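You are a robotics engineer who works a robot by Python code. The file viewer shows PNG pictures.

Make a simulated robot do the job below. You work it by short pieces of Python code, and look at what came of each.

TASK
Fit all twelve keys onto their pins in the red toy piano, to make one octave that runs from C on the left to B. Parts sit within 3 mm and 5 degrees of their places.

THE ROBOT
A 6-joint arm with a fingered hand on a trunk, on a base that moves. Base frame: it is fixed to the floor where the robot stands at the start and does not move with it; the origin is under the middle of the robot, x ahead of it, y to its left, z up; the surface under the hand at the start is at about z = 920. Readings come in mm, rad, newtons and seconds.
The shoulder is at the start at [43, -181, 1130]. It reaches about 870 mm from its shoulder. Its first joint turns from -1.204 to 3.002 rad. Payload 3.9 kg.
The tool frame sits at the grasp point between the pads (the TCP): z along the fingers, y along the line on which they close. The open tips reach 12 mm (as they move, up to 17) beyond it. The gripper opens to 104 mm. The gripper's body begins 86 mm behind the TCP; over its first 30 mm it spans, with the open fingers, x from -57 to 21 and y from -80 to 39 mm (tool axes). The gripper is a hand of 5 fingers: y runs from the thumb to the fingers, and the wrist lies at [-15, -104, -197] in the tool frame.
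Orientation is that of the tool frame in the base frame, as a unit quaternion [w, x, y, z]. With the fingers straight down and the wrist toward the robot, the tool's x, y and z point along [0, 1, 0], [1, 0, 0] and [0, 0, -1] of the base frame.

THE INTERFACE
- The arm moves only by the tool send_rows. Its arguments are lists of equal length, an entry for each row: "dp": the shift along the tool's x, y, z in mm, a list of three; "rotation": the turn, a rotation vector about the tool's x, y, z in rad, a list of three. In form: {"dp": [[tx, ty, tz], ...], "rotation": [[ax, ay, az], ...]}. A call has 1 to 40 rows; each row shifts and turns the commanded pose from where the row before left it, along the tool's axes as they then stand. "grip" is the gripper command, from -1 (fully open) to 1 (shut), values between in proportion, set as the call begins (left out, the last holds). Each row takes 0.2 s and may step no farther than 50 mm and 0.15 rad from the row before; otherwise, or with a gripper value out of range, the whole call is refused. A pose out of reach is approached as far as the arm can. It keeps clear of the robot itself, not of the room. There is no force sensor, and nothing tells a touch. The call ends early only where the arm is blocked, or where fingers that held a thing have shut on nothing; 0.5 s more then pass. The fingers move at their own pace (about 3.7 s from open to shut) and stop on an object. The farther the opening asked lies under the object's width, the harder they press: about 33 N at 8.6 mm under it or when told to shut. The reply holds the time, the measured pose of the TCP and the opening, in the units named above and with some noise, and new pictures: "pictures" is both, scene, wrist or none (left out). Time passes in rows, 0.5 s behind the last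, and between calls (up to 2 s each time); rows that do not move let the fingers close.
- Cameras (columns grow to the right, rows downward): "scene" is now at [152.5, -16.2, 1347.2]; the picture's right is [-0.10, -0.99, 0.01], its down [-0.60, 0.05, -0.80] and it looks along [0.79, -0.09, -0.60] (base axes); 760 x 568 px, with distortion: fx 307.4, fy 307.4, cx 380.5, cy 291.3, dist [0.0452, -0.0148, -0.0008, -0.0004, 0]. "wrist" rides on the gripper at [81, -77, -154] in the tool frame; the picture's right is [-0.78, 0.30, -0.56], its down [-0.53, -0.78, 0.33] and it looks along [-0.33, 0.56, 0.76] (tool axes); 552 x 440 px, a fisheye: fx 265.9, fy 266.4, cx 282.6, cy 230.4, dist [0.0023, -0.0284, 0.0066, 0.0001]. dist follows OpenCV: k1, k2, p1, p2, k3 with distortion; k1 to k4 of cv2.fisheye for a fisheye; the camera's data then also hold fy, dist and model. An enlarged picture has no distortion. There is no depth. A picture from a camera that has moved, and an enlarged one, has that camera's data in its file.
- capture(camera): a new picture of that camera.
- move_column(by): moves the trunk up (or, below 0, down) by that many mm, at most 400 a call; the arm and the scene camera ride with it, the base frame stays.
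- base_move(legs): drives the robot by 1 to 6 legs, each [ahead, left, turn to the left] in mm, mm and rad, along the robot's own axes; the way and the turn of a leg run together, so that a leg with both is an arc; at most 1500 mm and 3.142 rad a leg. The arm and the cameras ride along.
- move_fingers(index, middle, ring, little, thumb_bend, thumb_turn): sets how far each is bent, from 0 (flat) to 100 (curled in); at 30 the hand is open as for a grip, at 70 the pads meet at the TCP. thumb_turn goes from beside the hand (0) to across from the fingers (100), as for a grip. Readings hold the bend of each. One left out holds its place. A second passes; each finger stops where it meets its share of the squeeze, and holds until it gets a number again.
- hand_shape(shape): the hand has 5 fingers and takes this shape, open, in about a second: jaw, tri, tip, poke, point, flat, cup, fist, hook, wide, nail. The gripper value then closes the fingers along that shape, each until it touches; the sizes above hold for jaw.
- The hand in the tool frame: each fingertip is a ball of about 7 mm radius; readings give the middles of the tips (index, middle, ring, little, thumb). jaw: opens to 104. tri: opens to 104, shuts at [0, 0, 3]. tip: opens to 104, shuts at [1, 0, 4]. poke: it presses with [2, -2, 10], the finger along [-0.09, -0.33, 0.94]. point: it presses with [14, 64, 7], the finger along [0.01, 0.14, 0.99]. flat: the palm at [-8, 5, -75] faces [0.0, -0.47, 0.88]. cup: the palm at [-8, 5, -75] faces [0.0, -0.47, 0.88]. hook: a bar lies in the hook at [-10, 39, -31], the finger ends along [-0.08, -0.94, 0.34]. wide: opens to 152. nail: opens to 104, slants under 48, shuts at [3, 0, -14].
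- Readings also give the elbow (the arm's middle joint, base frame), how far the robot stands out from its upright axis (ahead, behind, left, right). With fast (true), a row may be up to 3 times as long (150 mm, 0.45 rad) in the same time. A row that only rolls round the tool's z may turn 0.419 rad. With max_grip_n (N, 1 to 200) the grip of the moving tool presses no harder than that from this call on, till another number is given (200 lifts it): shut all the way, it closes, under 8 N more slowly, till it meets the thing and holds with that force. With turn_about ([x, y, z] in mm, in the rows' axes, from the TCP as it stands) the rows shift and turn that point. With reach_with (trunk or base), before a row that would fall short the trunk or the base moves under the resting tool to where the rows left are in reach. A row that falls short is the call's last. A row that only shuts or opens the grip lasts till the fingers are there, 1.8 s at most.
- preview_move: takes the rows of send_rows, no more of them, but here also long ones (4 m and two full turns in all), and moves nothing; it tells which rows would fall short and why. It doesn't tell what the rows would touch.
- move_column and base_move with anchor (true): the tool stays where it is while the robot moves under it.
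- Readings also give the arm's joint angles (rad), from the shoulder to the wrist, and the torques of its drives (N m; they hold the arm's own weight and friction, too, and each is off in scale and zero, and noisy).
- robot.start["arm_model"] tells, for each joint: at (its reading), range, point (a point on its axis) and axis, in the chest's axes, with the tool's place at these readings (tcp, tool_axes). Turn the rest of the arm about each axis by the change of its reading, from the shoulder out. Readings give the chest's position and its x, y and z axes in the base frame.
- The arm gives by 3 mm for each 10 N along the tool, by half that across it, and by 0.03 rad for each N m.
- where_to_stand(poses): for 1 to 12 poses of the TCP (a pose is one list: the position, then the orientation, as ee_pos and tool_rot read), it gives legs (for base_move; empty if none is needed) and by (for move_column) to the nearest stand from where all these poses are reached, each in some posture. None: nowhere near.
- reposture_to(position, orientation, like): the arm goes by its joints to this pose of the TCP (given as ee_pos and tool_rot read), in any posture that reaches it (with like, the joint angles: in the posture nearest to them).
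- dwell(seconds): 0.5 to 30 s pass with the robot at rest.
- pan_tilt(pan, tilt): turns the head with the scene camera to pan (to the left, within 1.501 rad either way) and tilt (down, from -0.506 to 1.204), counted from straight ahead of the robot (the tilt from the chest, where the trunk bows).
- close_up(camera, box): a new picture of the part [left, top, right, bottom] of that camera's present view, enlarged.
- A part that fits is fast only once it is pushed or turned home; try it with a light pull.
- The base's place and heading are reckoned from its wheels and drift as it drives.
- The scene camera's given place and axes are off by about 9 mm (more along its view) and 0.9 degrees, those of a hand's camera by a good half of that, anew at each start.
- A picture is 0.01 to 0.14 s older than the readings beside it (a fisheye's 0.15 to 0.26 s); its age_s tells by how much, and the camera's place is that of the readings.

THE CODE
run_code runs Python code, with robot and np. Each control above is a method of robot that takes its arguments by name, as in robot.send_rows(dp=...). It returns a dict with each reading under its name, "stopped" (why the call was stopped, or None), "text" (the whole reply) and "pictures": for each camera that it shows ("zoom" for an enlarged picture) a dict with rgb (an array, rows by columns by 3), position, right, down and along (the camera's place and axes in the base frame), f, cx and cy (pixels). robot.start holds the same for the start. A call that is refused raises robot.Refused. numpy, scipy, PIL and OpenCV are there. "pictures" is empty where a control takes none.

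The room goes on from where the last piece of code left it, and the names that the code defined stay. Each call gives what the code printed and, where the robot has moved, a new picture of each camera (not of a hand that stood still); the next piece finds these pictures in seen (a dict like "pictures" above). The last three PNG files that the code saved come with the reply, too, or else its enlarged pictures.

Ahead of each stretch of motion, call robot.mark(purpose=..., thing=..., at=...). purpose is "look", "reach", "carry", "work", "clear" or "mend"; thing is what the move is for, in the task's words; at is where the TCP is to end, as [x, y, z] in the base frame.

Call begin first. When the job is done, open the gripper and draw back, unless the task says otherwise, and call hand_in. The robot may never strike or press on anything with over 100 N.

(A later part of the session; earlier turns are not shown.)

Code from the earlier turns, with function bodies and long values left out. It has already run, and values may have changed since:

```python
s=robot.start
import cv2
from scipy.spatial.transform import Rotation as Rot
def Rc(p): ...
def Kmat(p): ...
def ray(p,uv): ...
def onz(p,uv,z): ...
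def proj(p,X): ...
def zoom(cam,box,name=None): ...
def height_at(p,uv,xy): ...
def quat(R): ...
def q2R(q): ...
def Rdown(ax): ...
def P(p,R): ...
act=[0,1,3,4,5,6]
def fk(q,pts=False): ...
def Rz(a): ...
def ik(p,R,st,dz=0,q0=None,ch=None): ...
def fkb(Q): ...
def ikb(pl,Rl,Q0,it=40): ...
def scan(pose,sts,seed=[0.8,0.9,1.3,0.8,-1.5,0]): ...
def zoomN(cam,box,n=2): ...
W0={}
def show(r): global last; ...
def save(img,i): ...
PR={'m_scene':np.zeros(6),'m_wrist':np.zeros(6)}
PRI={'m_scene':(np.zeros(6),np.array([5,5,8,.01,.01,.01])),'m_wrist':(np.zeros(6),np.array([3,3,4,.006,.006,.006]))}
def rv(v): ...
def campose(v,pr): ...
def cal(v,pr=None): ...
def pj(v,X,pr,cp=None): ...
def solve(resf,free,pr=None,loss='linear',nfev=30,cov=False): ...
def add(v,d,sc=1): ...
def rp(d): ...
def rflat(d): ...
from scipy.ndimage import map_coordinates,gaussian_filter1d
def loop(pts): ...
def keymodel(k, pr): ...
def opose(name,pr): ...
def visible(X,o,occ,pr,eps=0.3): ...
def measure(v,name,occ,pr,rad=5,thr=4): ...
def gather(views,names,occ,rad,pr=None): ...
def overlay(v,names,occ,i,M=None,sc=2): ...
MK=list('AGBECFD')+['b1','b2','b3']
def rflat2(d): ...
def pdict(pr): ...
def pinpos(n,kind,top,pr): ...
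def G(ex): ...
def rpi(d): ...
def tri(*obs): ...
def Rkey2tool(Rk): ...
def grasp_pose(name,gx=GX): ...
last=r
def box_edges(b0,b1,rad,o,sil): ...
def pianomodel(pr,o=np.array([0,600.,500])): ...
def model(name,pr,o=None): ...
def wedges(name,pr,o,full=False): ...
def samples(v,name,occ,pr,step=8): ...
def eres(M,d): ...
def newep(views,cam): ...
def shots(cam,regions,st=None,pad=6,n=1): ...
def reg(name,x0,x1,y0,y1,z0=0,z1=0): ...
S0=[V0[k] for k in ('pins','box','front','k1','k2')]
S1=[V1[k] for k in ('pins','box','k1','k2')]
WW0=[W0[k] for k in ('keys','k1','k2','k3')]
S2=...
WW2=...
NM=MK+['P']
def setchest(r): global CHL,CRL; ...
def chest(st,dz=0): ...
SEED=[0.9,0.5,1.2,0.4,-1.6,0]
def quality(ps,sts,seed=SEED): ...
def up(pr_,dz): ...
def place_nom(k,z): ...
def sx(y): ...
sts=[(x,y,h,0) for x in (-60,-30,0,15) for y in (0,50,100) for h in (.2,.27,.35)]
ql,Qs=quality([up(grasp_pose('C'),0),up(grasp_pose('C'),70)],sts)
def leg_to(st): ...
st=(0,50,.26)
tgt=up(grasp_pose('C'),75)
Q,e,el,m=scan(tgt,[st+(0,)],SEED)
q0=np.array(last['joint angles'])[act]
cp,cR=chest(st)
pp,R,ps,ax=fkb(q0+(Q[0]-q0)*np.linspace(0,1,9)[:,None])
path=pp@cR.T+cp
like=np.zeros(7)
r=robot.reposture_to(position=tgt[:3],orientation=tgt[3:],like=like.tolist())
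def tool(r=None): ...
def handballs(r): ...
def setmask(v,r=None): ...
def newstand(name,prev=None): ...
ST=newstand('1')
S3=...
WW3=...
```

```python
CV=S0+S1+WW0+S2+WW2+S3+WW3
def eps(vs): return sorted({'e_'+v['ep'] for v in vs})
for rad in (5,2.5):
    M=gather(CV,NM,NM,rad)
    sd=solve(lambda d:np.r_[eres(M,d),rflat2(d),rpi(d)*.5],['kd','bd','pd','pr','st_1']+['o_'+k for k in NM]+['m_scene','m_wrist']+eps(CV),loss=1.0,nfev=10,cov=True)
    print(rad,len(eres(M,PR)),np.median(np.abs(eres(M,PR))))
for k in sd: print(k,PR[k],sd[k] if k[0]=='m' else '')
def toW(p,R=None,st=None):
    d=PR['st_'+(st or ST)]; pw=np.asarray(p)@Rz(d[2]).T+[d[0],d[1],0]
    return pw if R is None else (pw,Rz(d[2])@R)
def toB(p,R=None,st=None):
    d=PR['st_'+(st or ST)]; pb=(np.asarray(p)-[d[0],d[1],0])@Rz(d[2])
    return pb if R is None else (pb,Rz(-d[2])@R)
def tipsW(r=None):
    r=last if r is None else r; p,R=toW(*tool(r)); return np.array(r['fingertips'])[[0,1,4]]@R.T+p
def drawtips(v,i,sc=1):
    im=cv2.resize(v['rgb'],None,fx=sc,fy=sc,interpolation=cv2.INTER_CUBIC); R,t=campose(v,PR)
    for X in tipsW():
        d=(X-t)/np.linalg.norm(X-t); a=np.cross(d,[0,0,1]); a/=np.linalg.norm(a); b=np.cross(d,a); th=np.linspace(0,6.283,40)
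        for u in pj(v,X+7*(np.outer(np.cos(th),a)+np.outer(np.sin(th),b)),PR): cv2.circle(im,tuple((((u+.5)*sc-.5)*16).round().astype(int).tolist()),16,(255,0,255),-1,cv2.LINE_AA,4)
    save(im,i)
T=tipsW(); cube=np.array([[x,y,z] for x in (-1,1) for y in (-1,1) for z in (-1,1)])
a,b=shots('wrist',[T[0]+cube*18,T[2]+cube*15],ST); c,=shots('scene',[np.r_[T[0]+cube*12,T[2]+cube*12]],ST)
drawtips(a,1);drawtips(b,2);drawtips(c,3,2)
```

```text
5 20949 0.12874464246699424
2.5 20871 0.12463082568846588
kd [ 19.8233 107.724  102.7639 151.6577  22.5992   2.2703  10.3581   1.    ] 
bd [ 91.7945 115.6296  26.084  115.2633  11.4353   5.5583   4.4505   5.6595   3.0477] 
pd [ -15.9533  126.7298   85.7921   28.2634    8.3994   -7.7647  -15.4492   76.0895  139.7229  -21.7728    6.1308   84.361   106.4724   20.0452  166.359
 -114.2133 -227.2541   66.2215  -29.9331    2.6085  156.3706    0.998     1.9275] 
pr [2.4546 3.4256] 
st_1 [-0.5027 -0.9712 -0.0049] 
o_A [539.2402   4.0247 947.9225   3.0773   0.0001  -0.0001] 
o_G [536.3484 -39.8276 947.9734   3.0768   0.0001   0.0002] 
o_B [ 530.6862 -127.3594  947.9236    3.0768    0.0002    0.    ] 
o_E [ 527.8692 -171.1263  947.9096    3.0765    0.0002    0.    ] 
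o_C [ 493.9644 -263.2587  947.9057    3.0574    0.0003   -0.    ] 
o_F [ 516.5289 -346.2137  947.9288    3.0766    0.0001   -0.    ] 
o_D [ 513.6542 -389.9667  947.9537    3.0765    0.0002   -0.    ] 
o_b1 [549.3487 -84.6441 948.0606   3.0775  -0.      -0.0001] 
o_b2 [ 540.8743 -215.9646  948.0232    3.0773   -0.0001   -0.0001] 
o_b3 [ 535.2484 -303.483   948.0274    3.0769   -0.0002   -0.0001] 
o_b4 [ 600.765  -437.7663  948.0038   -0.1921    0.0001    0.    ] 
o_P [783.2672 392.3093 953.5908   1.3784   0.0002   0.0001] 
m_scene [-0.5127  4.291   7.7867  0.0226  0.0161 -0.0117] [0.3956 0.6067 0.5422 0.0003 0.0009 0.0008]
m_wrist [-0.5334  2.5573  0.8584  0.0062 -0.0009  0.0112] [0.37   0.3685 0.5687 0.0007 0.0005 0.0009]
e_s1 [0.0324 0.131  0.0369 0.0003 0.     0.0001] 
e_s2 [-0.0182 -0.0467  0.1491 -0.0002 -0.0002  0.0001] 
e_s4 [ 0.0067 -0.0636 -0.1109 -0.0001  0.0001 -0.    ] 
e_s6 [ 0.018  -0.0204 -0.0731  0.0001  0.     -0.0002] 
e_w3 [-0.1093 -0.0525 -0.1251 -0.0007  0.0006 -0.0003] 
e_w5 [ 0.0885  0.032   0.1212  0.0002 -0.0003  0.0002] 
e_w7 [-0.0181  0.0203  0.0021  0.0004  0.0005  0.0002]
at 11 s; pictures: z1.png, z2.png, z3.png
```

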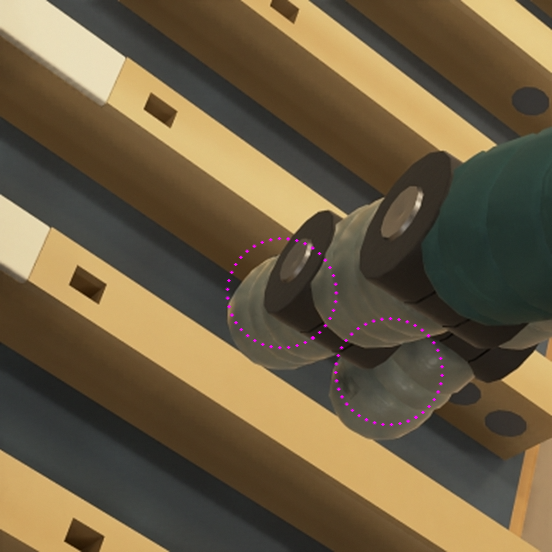

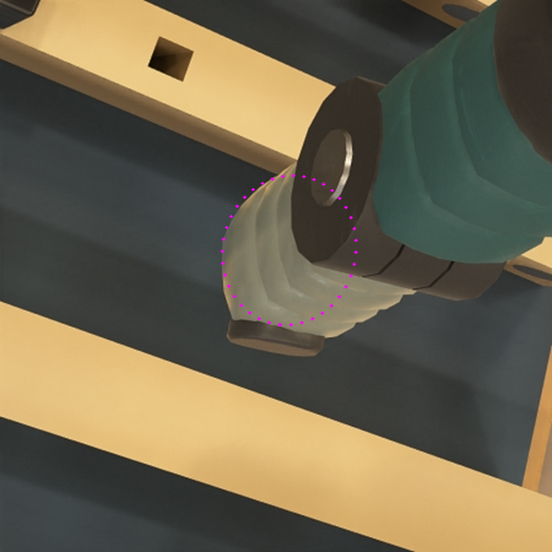

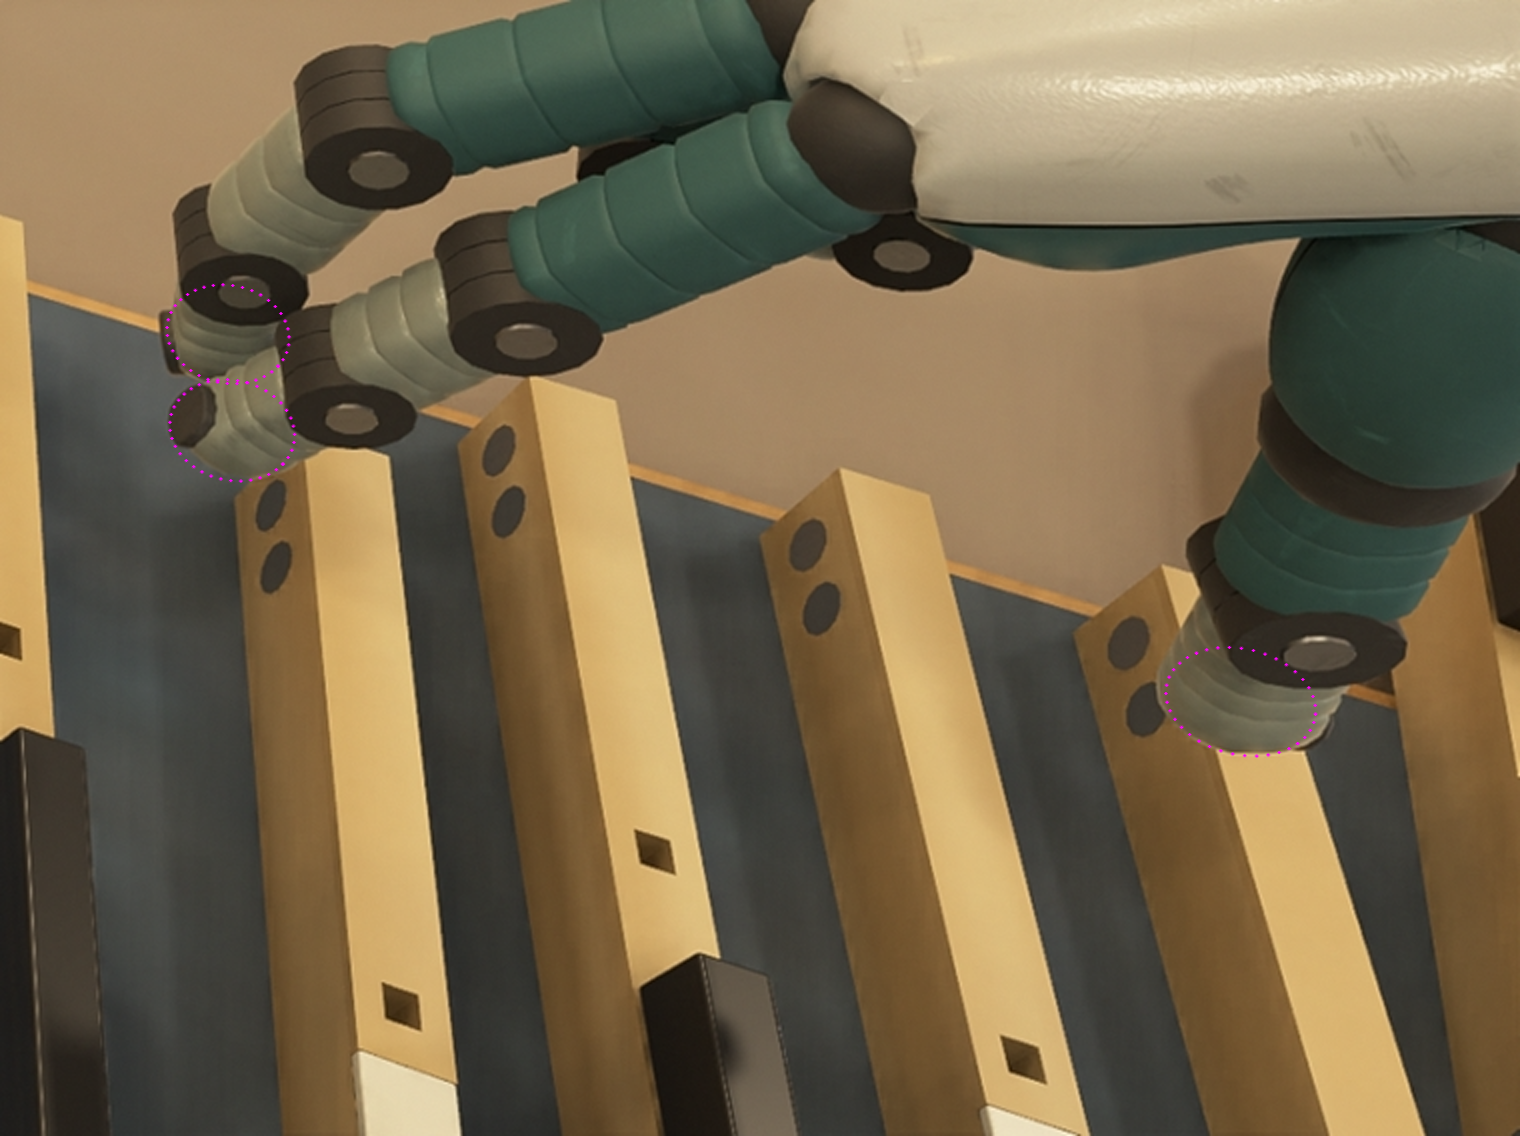

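```python
from scipy.spatial.transform import Slerp
def rows_from(ps,Rs):
    dp=[(Rs[i].T@(ps[i+1]-ps[i])).tolist() for i in range(len(ps)-1)]
    ro=[Rot.from_matrix(Rs[i].T@Rs[i+1]).as_rotvec().tolist() for i in range(len(ps)-1)]
    return dp,ro
def plan(wps,v=42,w=0.13,n=None,blend=25,start=None):
    p0,R0=tool() if start is None else start
    ps=np.array([p0]+[a for a,b in wps]); Rs=Rot.from_matrix([R0]+[b for a,b in wps])
    seg=np.maximum(np.maximum(np.linalg.norm(np.diff(ps,axis=0),axis=1),(Rs[:-1].inv()*Rs[1:]).magnitude()*v/w),1e-3); S=np.r_[0,np.cumsum(seg)]
    sd=np.linspace(0,S[-1],600); Pd=np.stack([np.interp(sd,S,ps[:,i]) for i in range(3)],1); Rd=(Rs[0].inv()*Slerp(S,Rs)(np.clip(sd,0,S[-1]))).as_rotvec()
    Y=np.c_[Pd,Rd]
    if len(wps)>1 and blend:
        Z=np.r_[2*Y[0]-Y[:0:-1],Y,2*Y[-1]-Y[-2::-1]]; Y=gaussian_filter1d(Z,blend/2/S[-1]*600,axis=0)[599:1199]
    N=n or max(2,int(np.ceil(S[-1]/v))+2); sp=np.minimum(1,np.minimum(np.arange(N)+1,N-np.arange(N))/3); f=np.r_[0,np.cumsum(sp)]/sp.sum()*S[-1]
    Y=np.stack([np.interp(f,sd,Y[:,i]) for i in range(6)],1)
    return Y[:,:3],(Rs[0]*Rot.from_rotvec(Y[:,3:])).as_matrix()
def go(wps,quiet=False,check=True,**kw):
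    pk={k:kw.pop(k) for k in ('v','w','n','blend') if k in kw}
    dp,ro=rows_from(*plan(wps,**pk))
    r=robot.send_rows(dp=dp,rotation=ro,**kw); global last; last=r
    p,R=tool(); print('t',r['time'],'stop',r['stopped'],'pos',p,'err',(p-wps[-1][0]).round(2),Rot.from_matrix(wps[-1][1].T@R).as_rotvec().round(4),'w',r['grip_width'],'q',r['joint angles'])
    for l in r['text'].split('\n'):
        if 'reach' in l or 'block' in l or 'short' in l: print('!!',l)
    return r
def gw(w): return 1-w/52
gp,gR=toB(*grasp_pose('C'))
r=go([(gp+[0,0,28],gR)],n=12,grip=gw(28)); print(r['fingertips'])
```

```text
t 13.7 stop None pos [ 538.1 -264.5  974.7] err [ 0.48 -1.33 -0.42] [-0.0021 -0.0036  0.0068] w 29.3 q [0.426, 0.941, 0.0, 1.503, 1.536, -1.698, -1.126]
[[8.2, 20.1, 3.3], [-9.3, 20.9, 4.2], [-24.3, -6.7, -55.2], [-35.9, -7.8, -61.7], [0.1, -21.7, 3.2]]
at 14 s; pictures: scene, wrist
```

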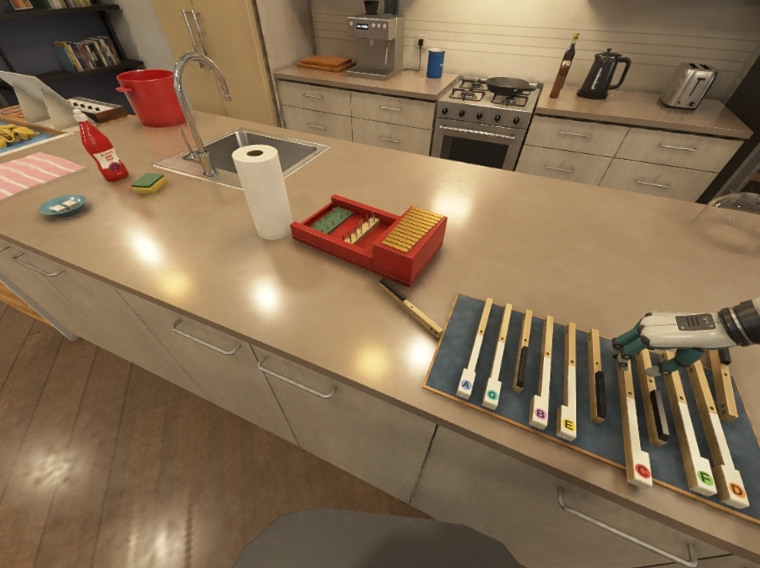

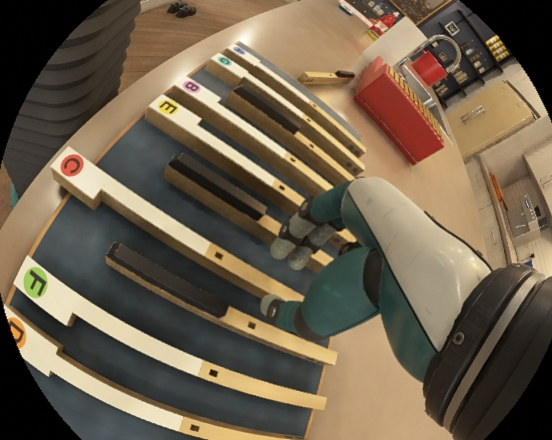

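```python
WW4=shots('wrist',[reg('C',-60,40,-50,50),reg('C',30,155,-50,50),reg('P',-230,-150,-100,100,0,60)],ST,n=2)
for v in WW4: setmask(v)
GD=5.5
gp,gR=toB(*grasp_pose('C'))
r=go([(gp+gR@[0,0.6,0],gR)],n=4)
a,=shots('wrist',[tipsW().mean(0)+cube*25],ST); c,=shots('scene',[tipsW().mean(0)+cube*25],ST)
drawtips(a,1);drawtips(c,2)
```

```text
t 15.0 stop None pos [ 537.8 -262.1  946.9] err [0.13 0.47 0.78] [-0.0021 -0.0036 -0.0032] w 29.3 q [0.407, 0.895, 0.0, 1.463, 1.489, -1.681, -1.182]
at 15 s; pictures: scene, wrist, z1.png, z2.png
```

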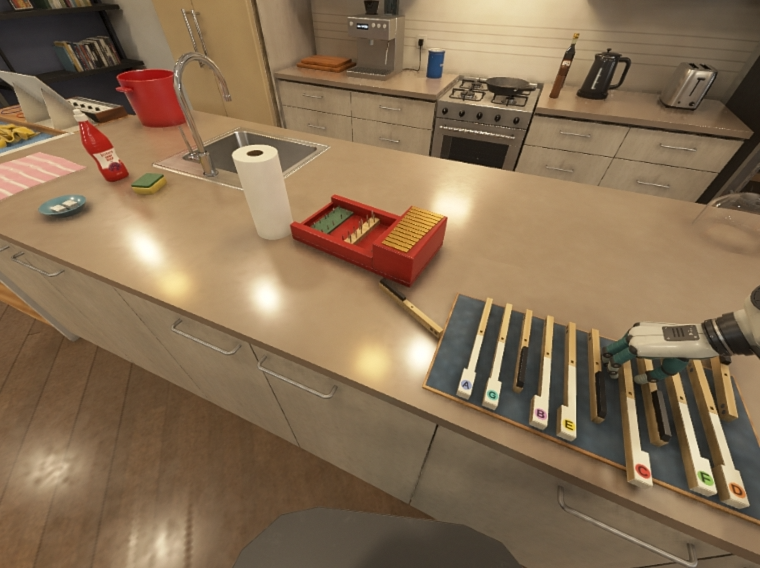

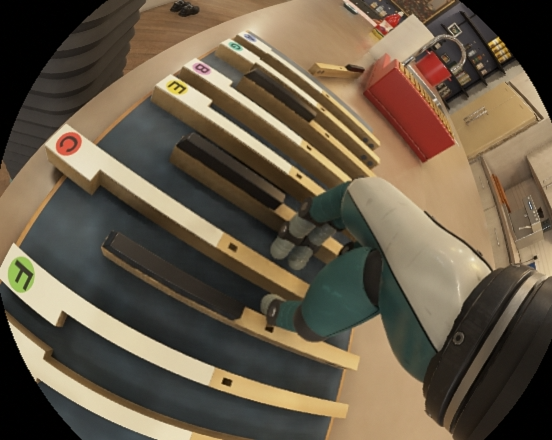

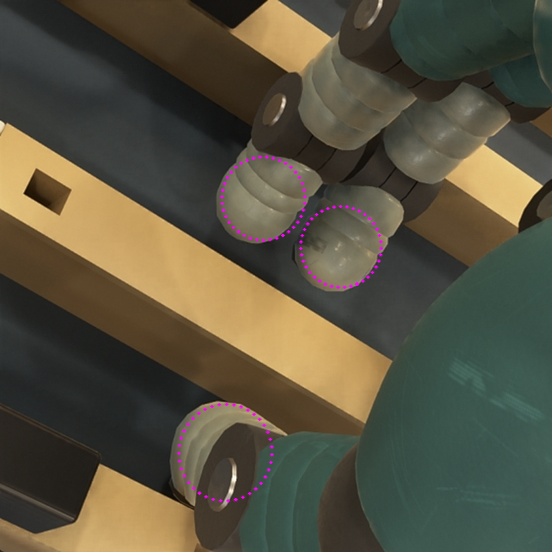

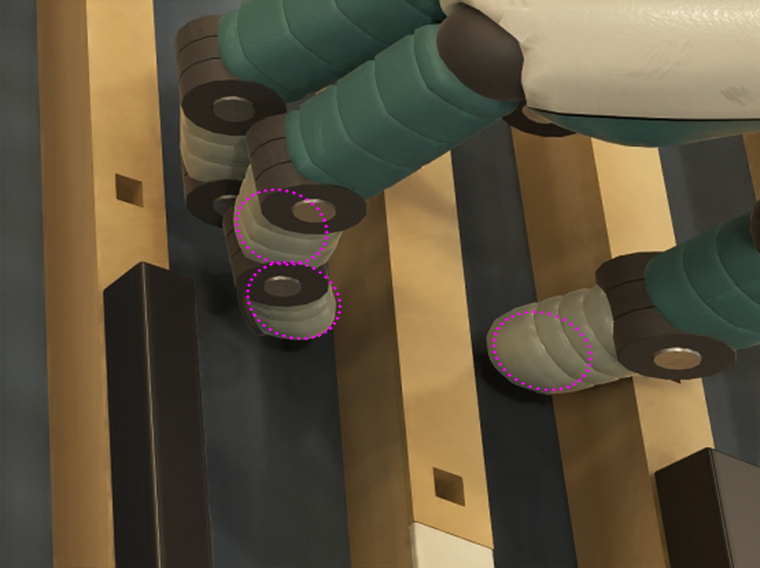

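```python
def still(n=1,**kw):
    global last
    last=robot.send_rows(dp=[[0,0,0]]*n,rotation=[[0,0,0]]*n,**kw); print('t',last['time'],last['stopped'],last['ee_pos'],'w',last['grip_width'],last['fingertips'],last['bend']); return last
r=still(1,grip=1,max_grip_n=15)
def fitkey(name,views,occ,rads=(8,4,2.5),prior=(5,5,5,.1,.1,.1)):
    PRI['o_'+name]=(PR['o_'+name].copy(),np.array(prior))
    for rad in rads:
        M=gather(views,[name],occ,rad); sd=solve(lambda d:eres(M,d),['o_'+name],loss=max(1,rad/4),cov=True)
    e=np.abs(eres(M,PR)); print(name,PR['o_'+name],'n',len(e),'med %.2f'%np.median(e),'in %.2f'%np.mean(e<1),'sd',sd['o_'+name])
def inhand(name):
    p,R=toW(*tool()); Rk,tk=opose(name,PR); Rr=R.T@Rk; tr=R.T@(tk-p)
    print('in hand: hole',tr,'rot',Rot.from_matrix(Rkey2tool(Rr)).as_rotvec()); return tr,Rr
WW5=shots('wrist',[reg('C',-60,40,-40,40),reg('C',30,155,-40,40)],ST); S5=shots('scene',[reg('C',-107,20,-50,50),reg('C',20,155,-50,50)],ST)
for v in WW5+S5: setmask(v)
PR['o_C@h']=PR['o_C'].copy(); occ=[k for k in MK if k!='C']+['C@h']
fitkey('C@h',WW5+S5,occ); inhand('C@h'); print(PR['o_C'])
drawtips(WW5[0],1,2);drawtips(S5[0],2)
```

```text
t 16.7 None [537.8, -262.5, 946.8] w 9.3 [[8.2, 10.0, 3.6], [-7.8, 10.1, 3.0], [-25.1, -8.1, -59.7], [-35.4, -7.9, -65.8], [0.2, -12.0, 2.6]] [68.0, 68.0, 98.0, 100.0, 66.0, 100.0]
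C@h [ 494.3525 -263.5305  947.737     3.052     0.0049    0.0139] n 576 med 0.18 in 0.97 sd [0.0617 0.0213 0.0354 0.0004 0.0006 0.0018]
in hand: hole [41.7142 -0.7882 -1.1023] rot [ 0.0161 -0.0009  0.0086]
[ 493.9644 -263.2587  947.9057    3.0574    0.0003   -0.    ]
at 17 s; pictures: scene, wrist, z1.png, z2.png
```

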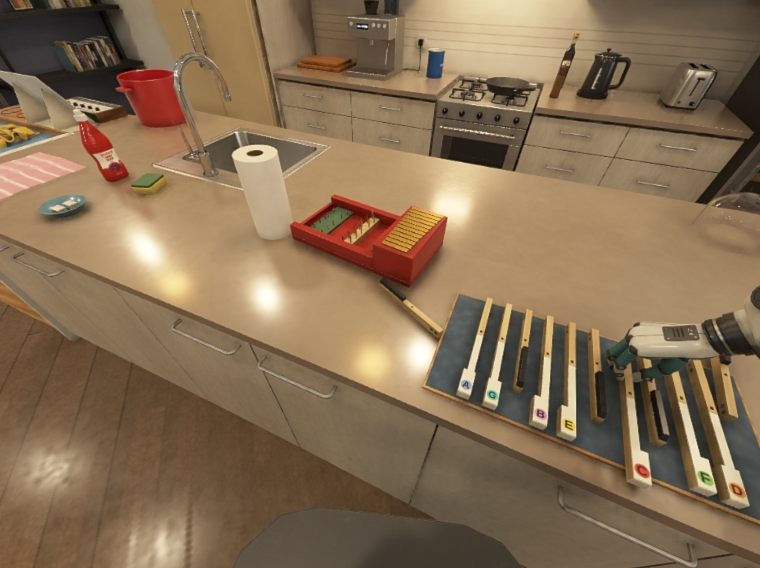

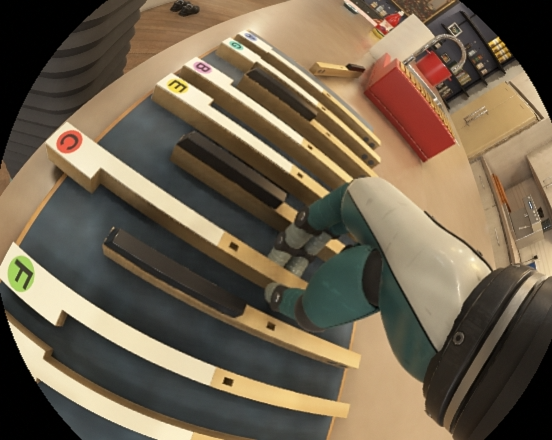

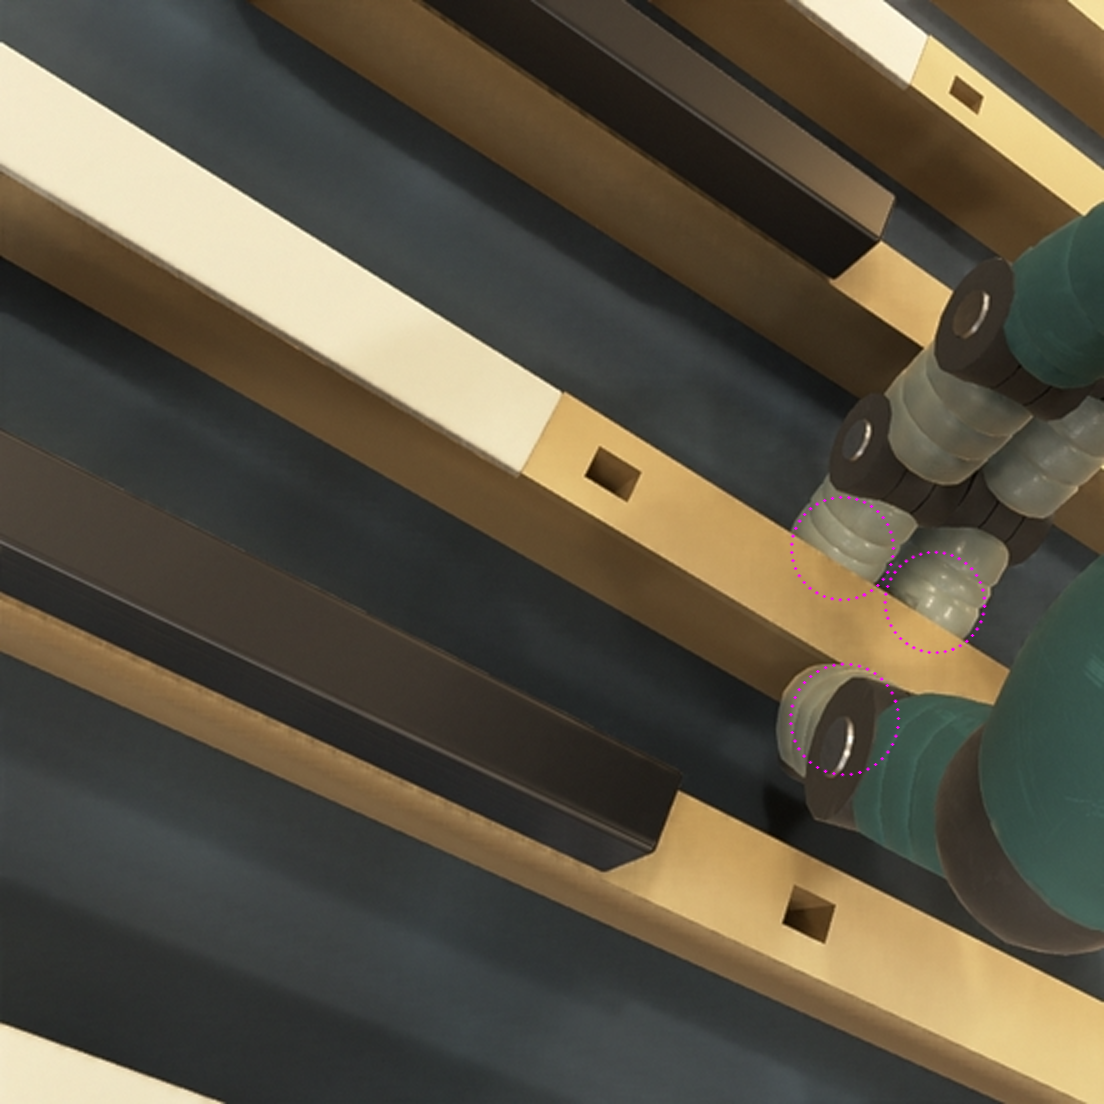

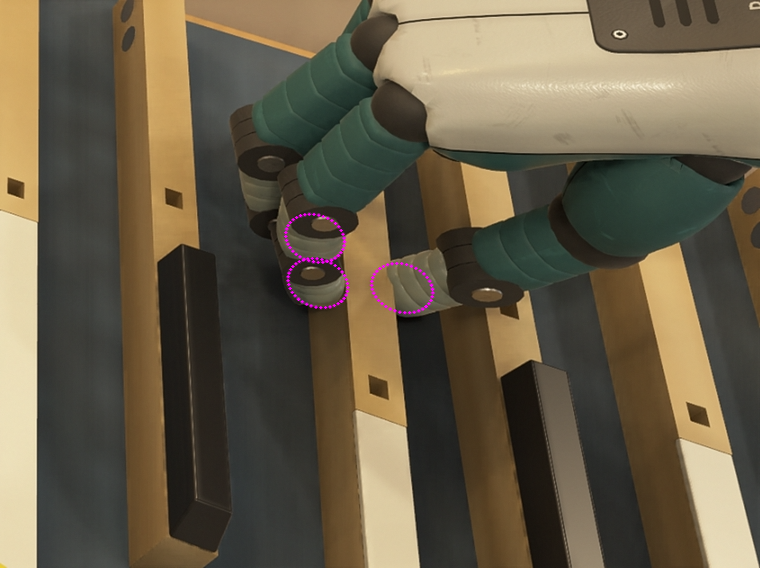

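```python
robot.mark(purpose='carry',thing='C key',at=[850,337,985])
HT,HR=inhand('C@h')
p,R=tool(); r=go([(p+[0,0,45],R)],n=5)
def setpose(name,R,t):
    e=Rot.from_matrix(R).as_euler('ZYX'); PR['o_'+name]=np.r_[t,e]
def predict(name):
    p,R=toW(*tool()); setpose(name,R@HR,p+R@HT)
predict('C@h')
WW6=shots('wrist',[reg('C@h',-60,40,-40,40),reg('C@h',30,155,-40,40)],ST); S6=shots('scene',[reg('C@h',-107,20,-50,50),reg('C@h',20,155,-50,50)],ST)
for v in WW6+S6: setmask(v)
fitkey('C@h',WW6+S6,occ,rads=(12,8,4,2.5)); inhand('C@h'); print(r['fingertips'])
overlay(WW6[0],['C@h'],occ,1,sc=1);overlay(WW6[1],['C@h'],occ,2,sc=1);overlay(S6[1],['C@h'],occ,3,sc=1)
```

```text
in hand: hole [41.7142 -0.7882 -1.1023] rot [ 0.0161 -0.0009  0.0086]
t 18.2 stop None pos [ 538.9 -262.7  991.2] err [ 1.1 -0.2 -0.6] [-0.0001 -0.002  -0.    ] w 9.0 q [0.447, 0.955, 0.0, 1.524, 1.557, -1.721, -1.1]
C@h [ 494.8284 -262.7619  991.101     3.0303    0.0076    0.0272] n 564 med 0.19 in 0.96 sd [0.067  0.0214 0.0341 0.0004 0.0006 0.0018]
in hand: hole [42.4178  0.13   -0.1519] rot [ 0.0296 -0.0013  0.0304]
[[8.2, 10.0, 3.6], [-9.0, 9.9, 3.8], [-25.1, -5.4, -64.7], [-36.6, -5.4, -70.3], [-0.2, -12.2, 1.1]]
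at 18 s; pictures: scene, wrist, z1.png, z2.png, z3.png
```

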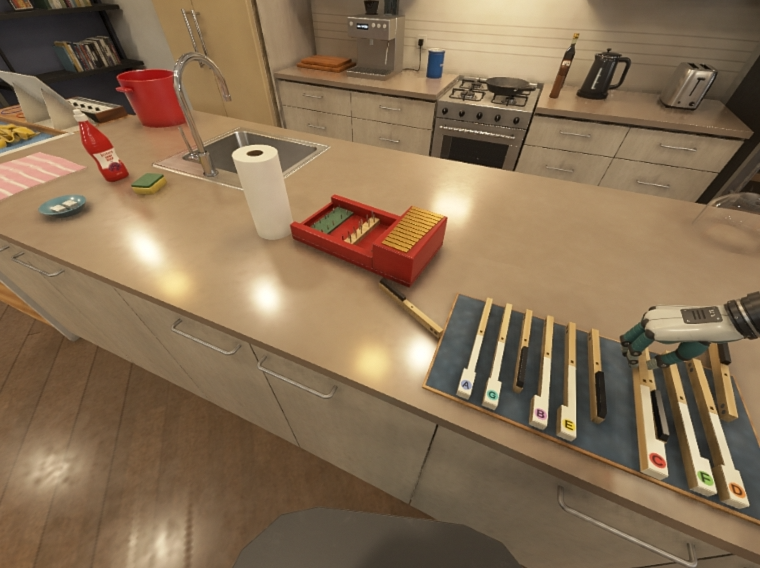

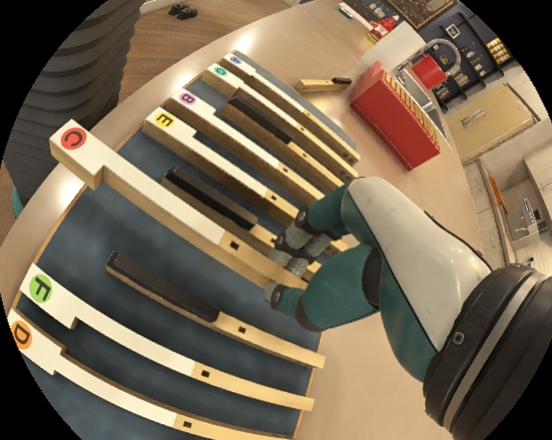

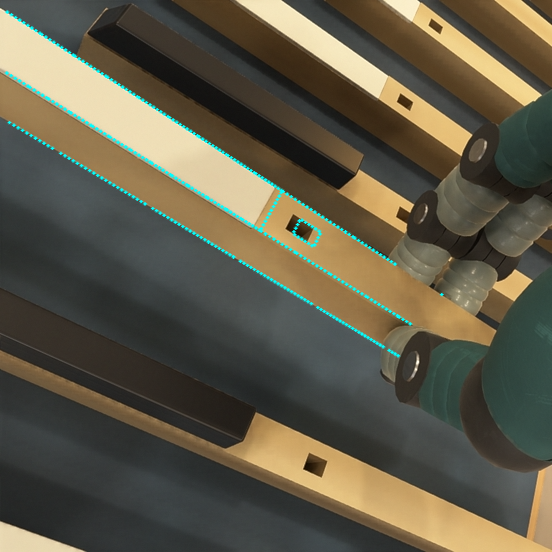

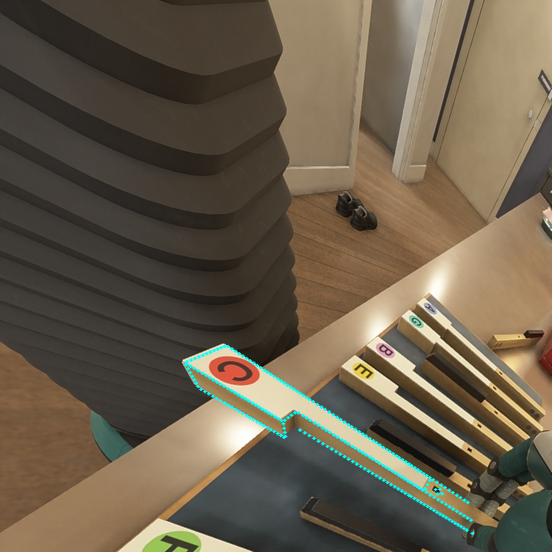

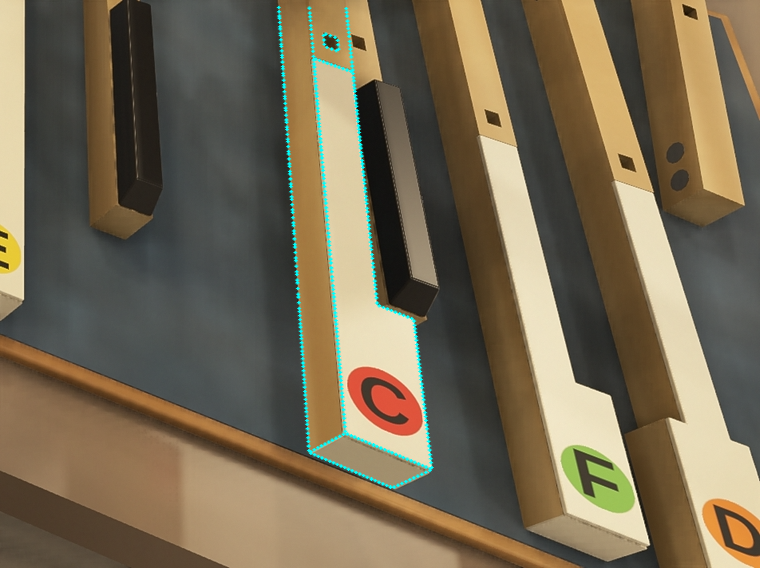

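```python
def loosen(vs,t=1.5,a=0.004):
    for e in eps(vs): PRI[e]=(np.zeros(6),np.array([t,t,t,a,a,a]))
def toolW(wv,r=None):
    p,R=toW(*tool(r),st=wv[0]['st']); e=PR['e_'+wv[0]['ep']]; t=campose(wv[0],PR)[1]
    return t+rv(e[3:])@(p-(t-e[:3])),rv(e[3:])@R
def fit(names,views,occ,free,rads=(8,4,2.5),verbose=True):
    for rad in rads:
        M=gather(views,names,occ,rad); sd=solve(lambda d:eres(M,d),free,loss=max(0.7,rad/3),cov=True,nfev=15)
    if verbose:
        print(' '.join('%s:%s %d/%.2f/%.2f;'%(m[0]['ep'],m[1],len(m[2]),np.median(np.abs(eres([m],PR))),np.mean(np.abs(eres([m],PR))<1)) for m in M if len(m[2])>25 and (len(M)<14 or '@' in m[1] or m[1]=='P')))
        for k in free: print(' ',k,PR[k],'sd',sd[k].round(4))
    return M
def inhand(name,wv):
    p,R=toolW(wv); Rk,tk=opose(name,PR); Rr=R.T@Rk; tr=R.T@(tk-p)
    print('in hand: hole',tr,'rot',Rot.from_matrix(Rkey2tool(Rr)).as_rotvec(),'top at tcp',(tr+Rr@[-tr[0],0,0]).round(2)); return tr,Rr
loosen(WW6+WW5+WW4)
fit(occ,WW6+S6,occ,['o_C@h']+eps(WW6+S6),rads=(10,8,5,2.5)); HT,HR=inhand('C@h',WW6)
overlay(WW6[0],occ,occ,1,sc=2)
PR['o_C@g']=PR['o_C'].copy(); oc2=occ[:-1]+['C@g']
fit(oc2,WW5+S5,oc2,['o_C@g']+eps(WW5+S5),rads=(8,5,2.5))
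fit(NM,WW4,NM,eps(WW4),rads=(8,5,2.5))
a,=shots('wrist',[tipsW().mean(0)+cube*15],ST); c,=shots('scene',[tipsW().mean(0)+cube*15],ST); save(a['rgb'],2); save(c['rgb'],3)
```

```text
w15:C@h 153/0.23/0.99; w15:C@h 125/0.16/0.99; s16:C@h 102/0.27/0.95; s16:C@h 203/0.21/0.80;
  o_C@h [ 493.7281 -261.6187  992.7883    3.0297    0.0076    0.0322] sd [0.0618 0.0352 0.0528 0.0004 0.0007 0.002 ]
  e_s16 [-0.0154  0.0633 -0.0139 -0.0001  0.     -0.0001] sd [0.0846 0.0694 0.089  0.0001 0.0001 0.0001]
  e_w15 [ 0.8738  0.7961  2.0165 -0.0001  0.0007  0.0004] sd [0.2059 0.1051 0.1162 0.0006 0.0009 0.0004]
in hand: hole [44.2836  0.3233  0.1297] rot [ 0.0345 -0.0019  0.0313] top at tcp [ 0.02 -1.06  0.02]
w13:C@g 152/0.30/1.00; w13:C@g 127/0.07/0.96; s14:C@g 104/0.25/1.00; s14:C@g 202/0.19/0.98;
  o_C@g [ 494.0482 -263.3577  947.945     3.0512    0.0033    0.0144] sd [0.06   0.0239 0.0401 0.0004 0.0007 0.0019]
  e_s14 [ 0.0027  0.0059 -0.0384 -0.      0.0001  0.    ] sd [0.0852 0.0707 0.0878 0.0001 0.0001 0.0001]
  e_w13 [ 0.3882 -0.3591  0.8856  0.0011  0.0005 -0.0014] sd [0.1857 0.063  0.0874 0.0005 0.0009 0.0004]
w10:P 97/0.38/0.69;
  e_w10 [ 0.5608  0.2556  0.9371  0.0011  0.001  -0.002 ] sd [0.1493 0.0682 0.0724 0.0004 0.0006 0.0002]
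at 18 s; pictures: z1.png, z2.png, z3.png
```

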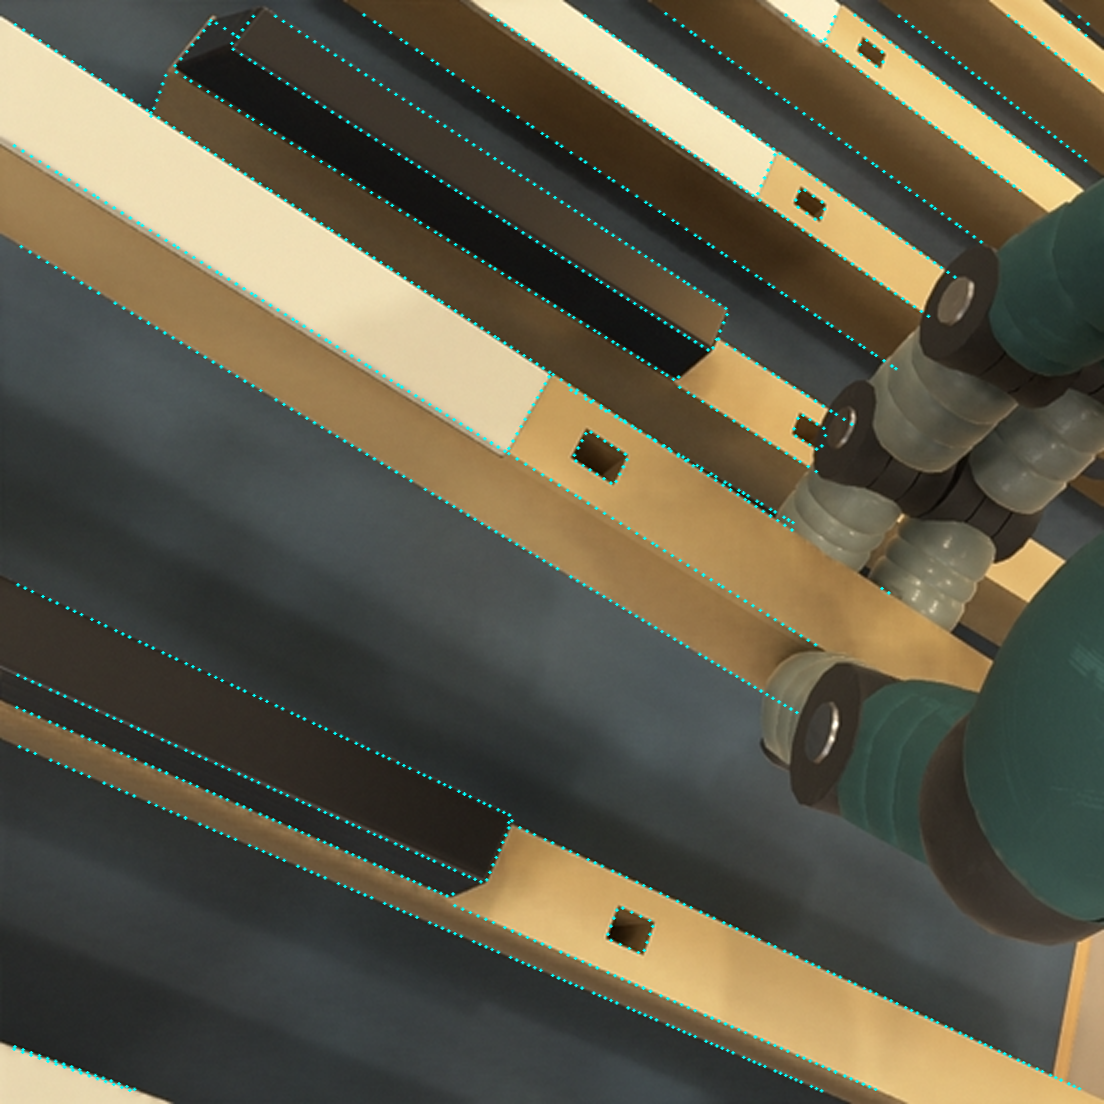

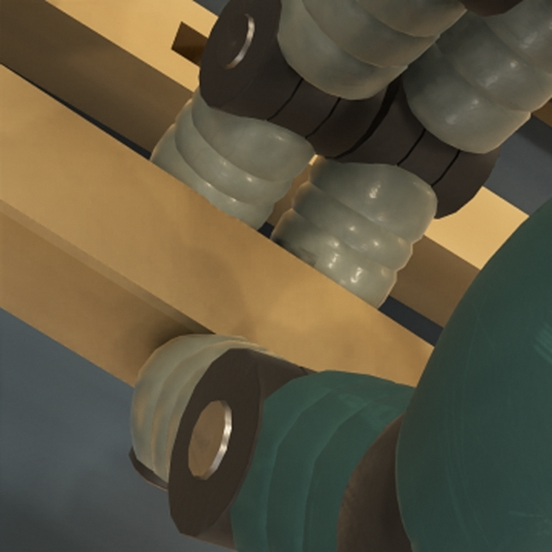

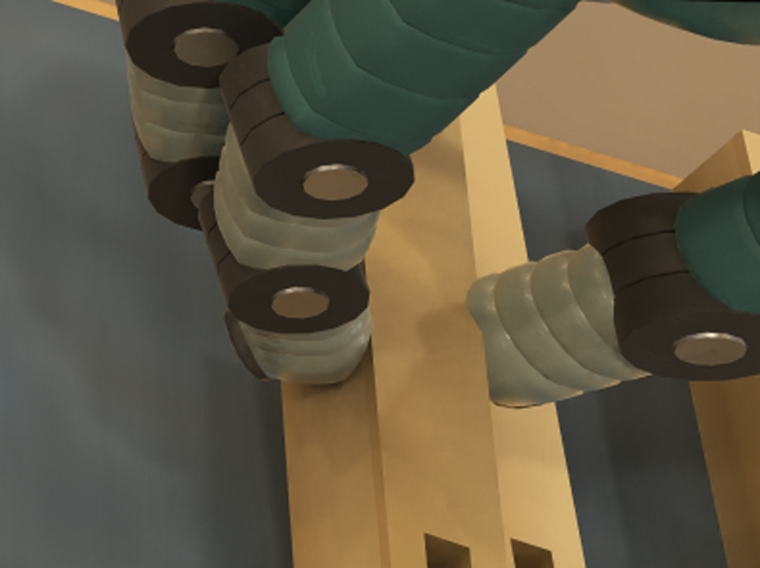

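```python
last=robot.dwell(seconds=1.5); print(last['time'],last['ee_pos'],last['grip_width'],last['fingertips'],last['bend'])
WW7=shots('wrist',[reg('C@h',-60,40,-40,40),reg('C@h',30,155,-20,20)],ST); S7=shots('scene',[reg('C@h',-107,20,-50,50),reg('C@h',20,155,-50,50)],ST)
for v in WW7+S7: setmask(v)
loosen(WW7)
fit(occ,WW7+S7,occ,['o_C@h']+eps(WW7+S7),rads=(10,8,5,2.5)); HT,HR=inhand('C@h',WW7)
a,=shots('wrist',[tipsW().mean(0)+cube*15],ST); c,=shots('scene',[tipsW().mean(0)+cube*15],ST); save(a['rgb'],2); save(c['rgb'],3)
```

```text
19.7 [539.0, -262.7, 990.8] 9.0 [[8.2, 10.0, 3.6], [-9.0, 9.9, 3.8], [-25.1, -5.4, -64.7], [-36.6, -5.4, -70.3], [-0.2, -12.2, 1.1]] [68.0, 68.0, 100.0, 100.0, 66.0, 100.0]
w19:C@h 151/0.27/1.00; w19:C@h 182/0.15/0.88; s20:C@h 104/0.26/1.00; s20:C@h 204/0.21/0.89;
  o_C@h [ 493.7502 -261.7006  992.4925    3.0297    0.0069    0.0303] sd [0.0523 0.0326 0.0501 0.0003 0.0005 0.0018]
  e_s20 [ 0.0085 -0.0099 -0.0263 -0.0001  0.0001 -0.0001] sd [0.0842 0.069  0.089  0.0001 0.0001 0.0001]
  e_w19 [ 0.6489  0.6158  2.7072 -0.0006 -0.0004 -0.0001] sd [0.1656 0.0922 0.1023 0.0005 0.0007 0.0003]
in hand: hole [44.366   0.5148  0.8162] rot [ 0.032  -0.002   0.0308] top at tcp [ 0.02 -0.85  0.71]
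at 20 s; pictures: scene, wrist, z2.png, z3.png
```

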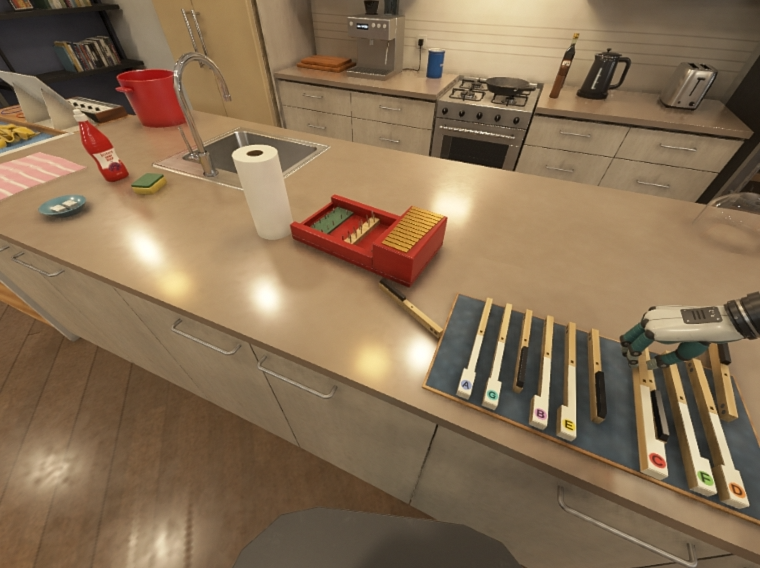

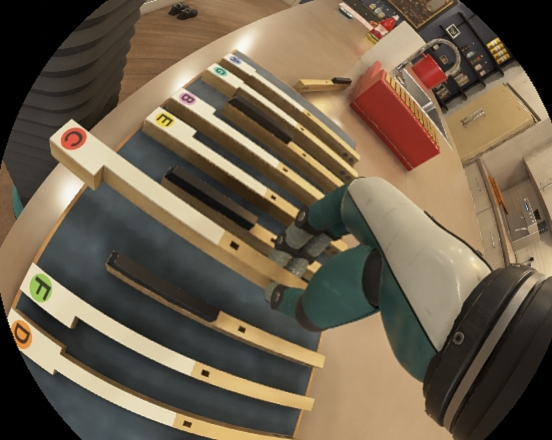

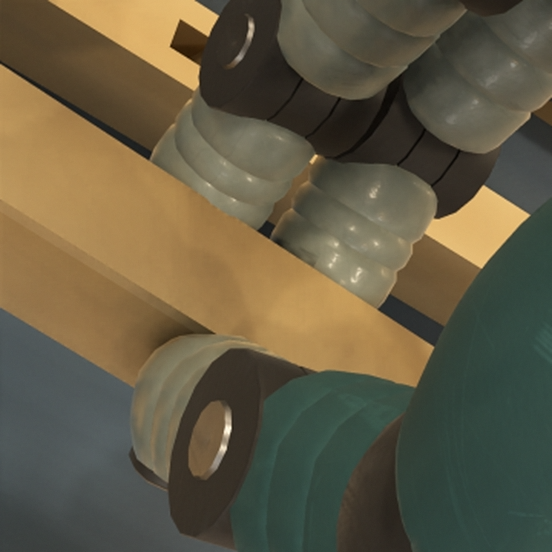

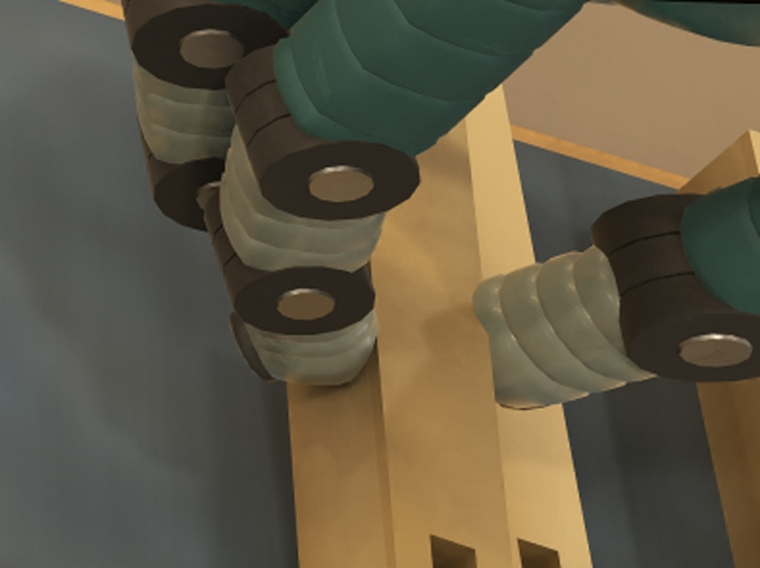

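```python
def camintool(v,p,R):
    Rn=campose(v,PR) and v['Rn']; return R.T@(v['position']-p),R.T@Rn
a0,A0=camintool(W0['keys'],*tool(s)); print(a0)
a1,A1=camintool(WW7[0],*tool()); print(a1,Rot.from_matrix(A0.T@A1).as_rotvec())
for vs in (WW3,WW4,WW5,WW6,WW7): print([ (v['position'].tolist(),v['f'],v['age_s']) for v in vs])
for vs in (S3,S5,S6,S7): print([ (v['position'].tolist(),v['along'].tolist()) for v in vs])
overlay(WW7[0],occ,occ,1,sc=2);overlay(WW7[1],occ,occ,2,sc=2);overlay(S7[1],occ,occ,3,sc=2)
```

```text
[  82.4  -76.1 -154.8]
[  83.0101  -77.7479 -153.2944] [-0.0007 -0.0007  0.0012]
[([447.5, -337.5, 1177.6], 654.2, 0.179), ([447.5, -337.5, 1177.6], 382.1, 0.179), ([447.5, -337.5, 1177.6], 439.1, 0.179), ([447.5, -337.5, 1177.6], 529.6, 0.179), ([447.5, -337.5, 1177.6], 989.9, 0.179)]
[([449.9, -335.5, 1129.4], 677.9, 0.181), ([449.9, -335.5, 1129.4], 212.2, 0.181), ([449.9, -335.5, 1129.4], 865.4, 0.181)]
[([450.5, -333.9, 1100.6], 699.0, 0.179), ([450.5, -333.9, 1100.6], 222.7, 0.179)]
[([449.6, -334.1, 1144.0], 701.3, 0.179), ([449.6, -334.1, 1144.0], 222.4, 0.179)]
[([449.7, -334.2, 1143.6], 696.4, 0.178), ([449.7, -334.2, 1143.6], 396.5, 0.178)]
[([83.1, 73.8, 1483.9], [0.64, 0.2456, -0.7281]), ([83.1, 73.8, 1483.9], [0.64, 0.2456, -0.7281]), ([83.1, 73.8, 1483.9], [0.64, 0.2456, -0.7281]), ([83.1, 73.8, 1483.9], [0.64, 0.2456, -0.7281])]
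[([83.3, 73.9, 1483.8], [0.6399, 0.2455, -0.7281]), ([83.3, 73.9, 1483.8], [0.6399, 0.2455, -0.7281])]
[([83.2, 73.9, 1483.8], [0.6399, 0.2456, -0.7281]), ([83.2, 73.9, 1483.8], [0.6399, 0.2456, -0.7281])]
[([83.3, 73.9, 1483.8], [0.6399, 0.2456, -0.7281]), ([83.3, 73.9, 1483.8], [0.6399, 0.2456, -0.7281])]
at 20 s; pictures: z1.png, z2.png, z3.png
```

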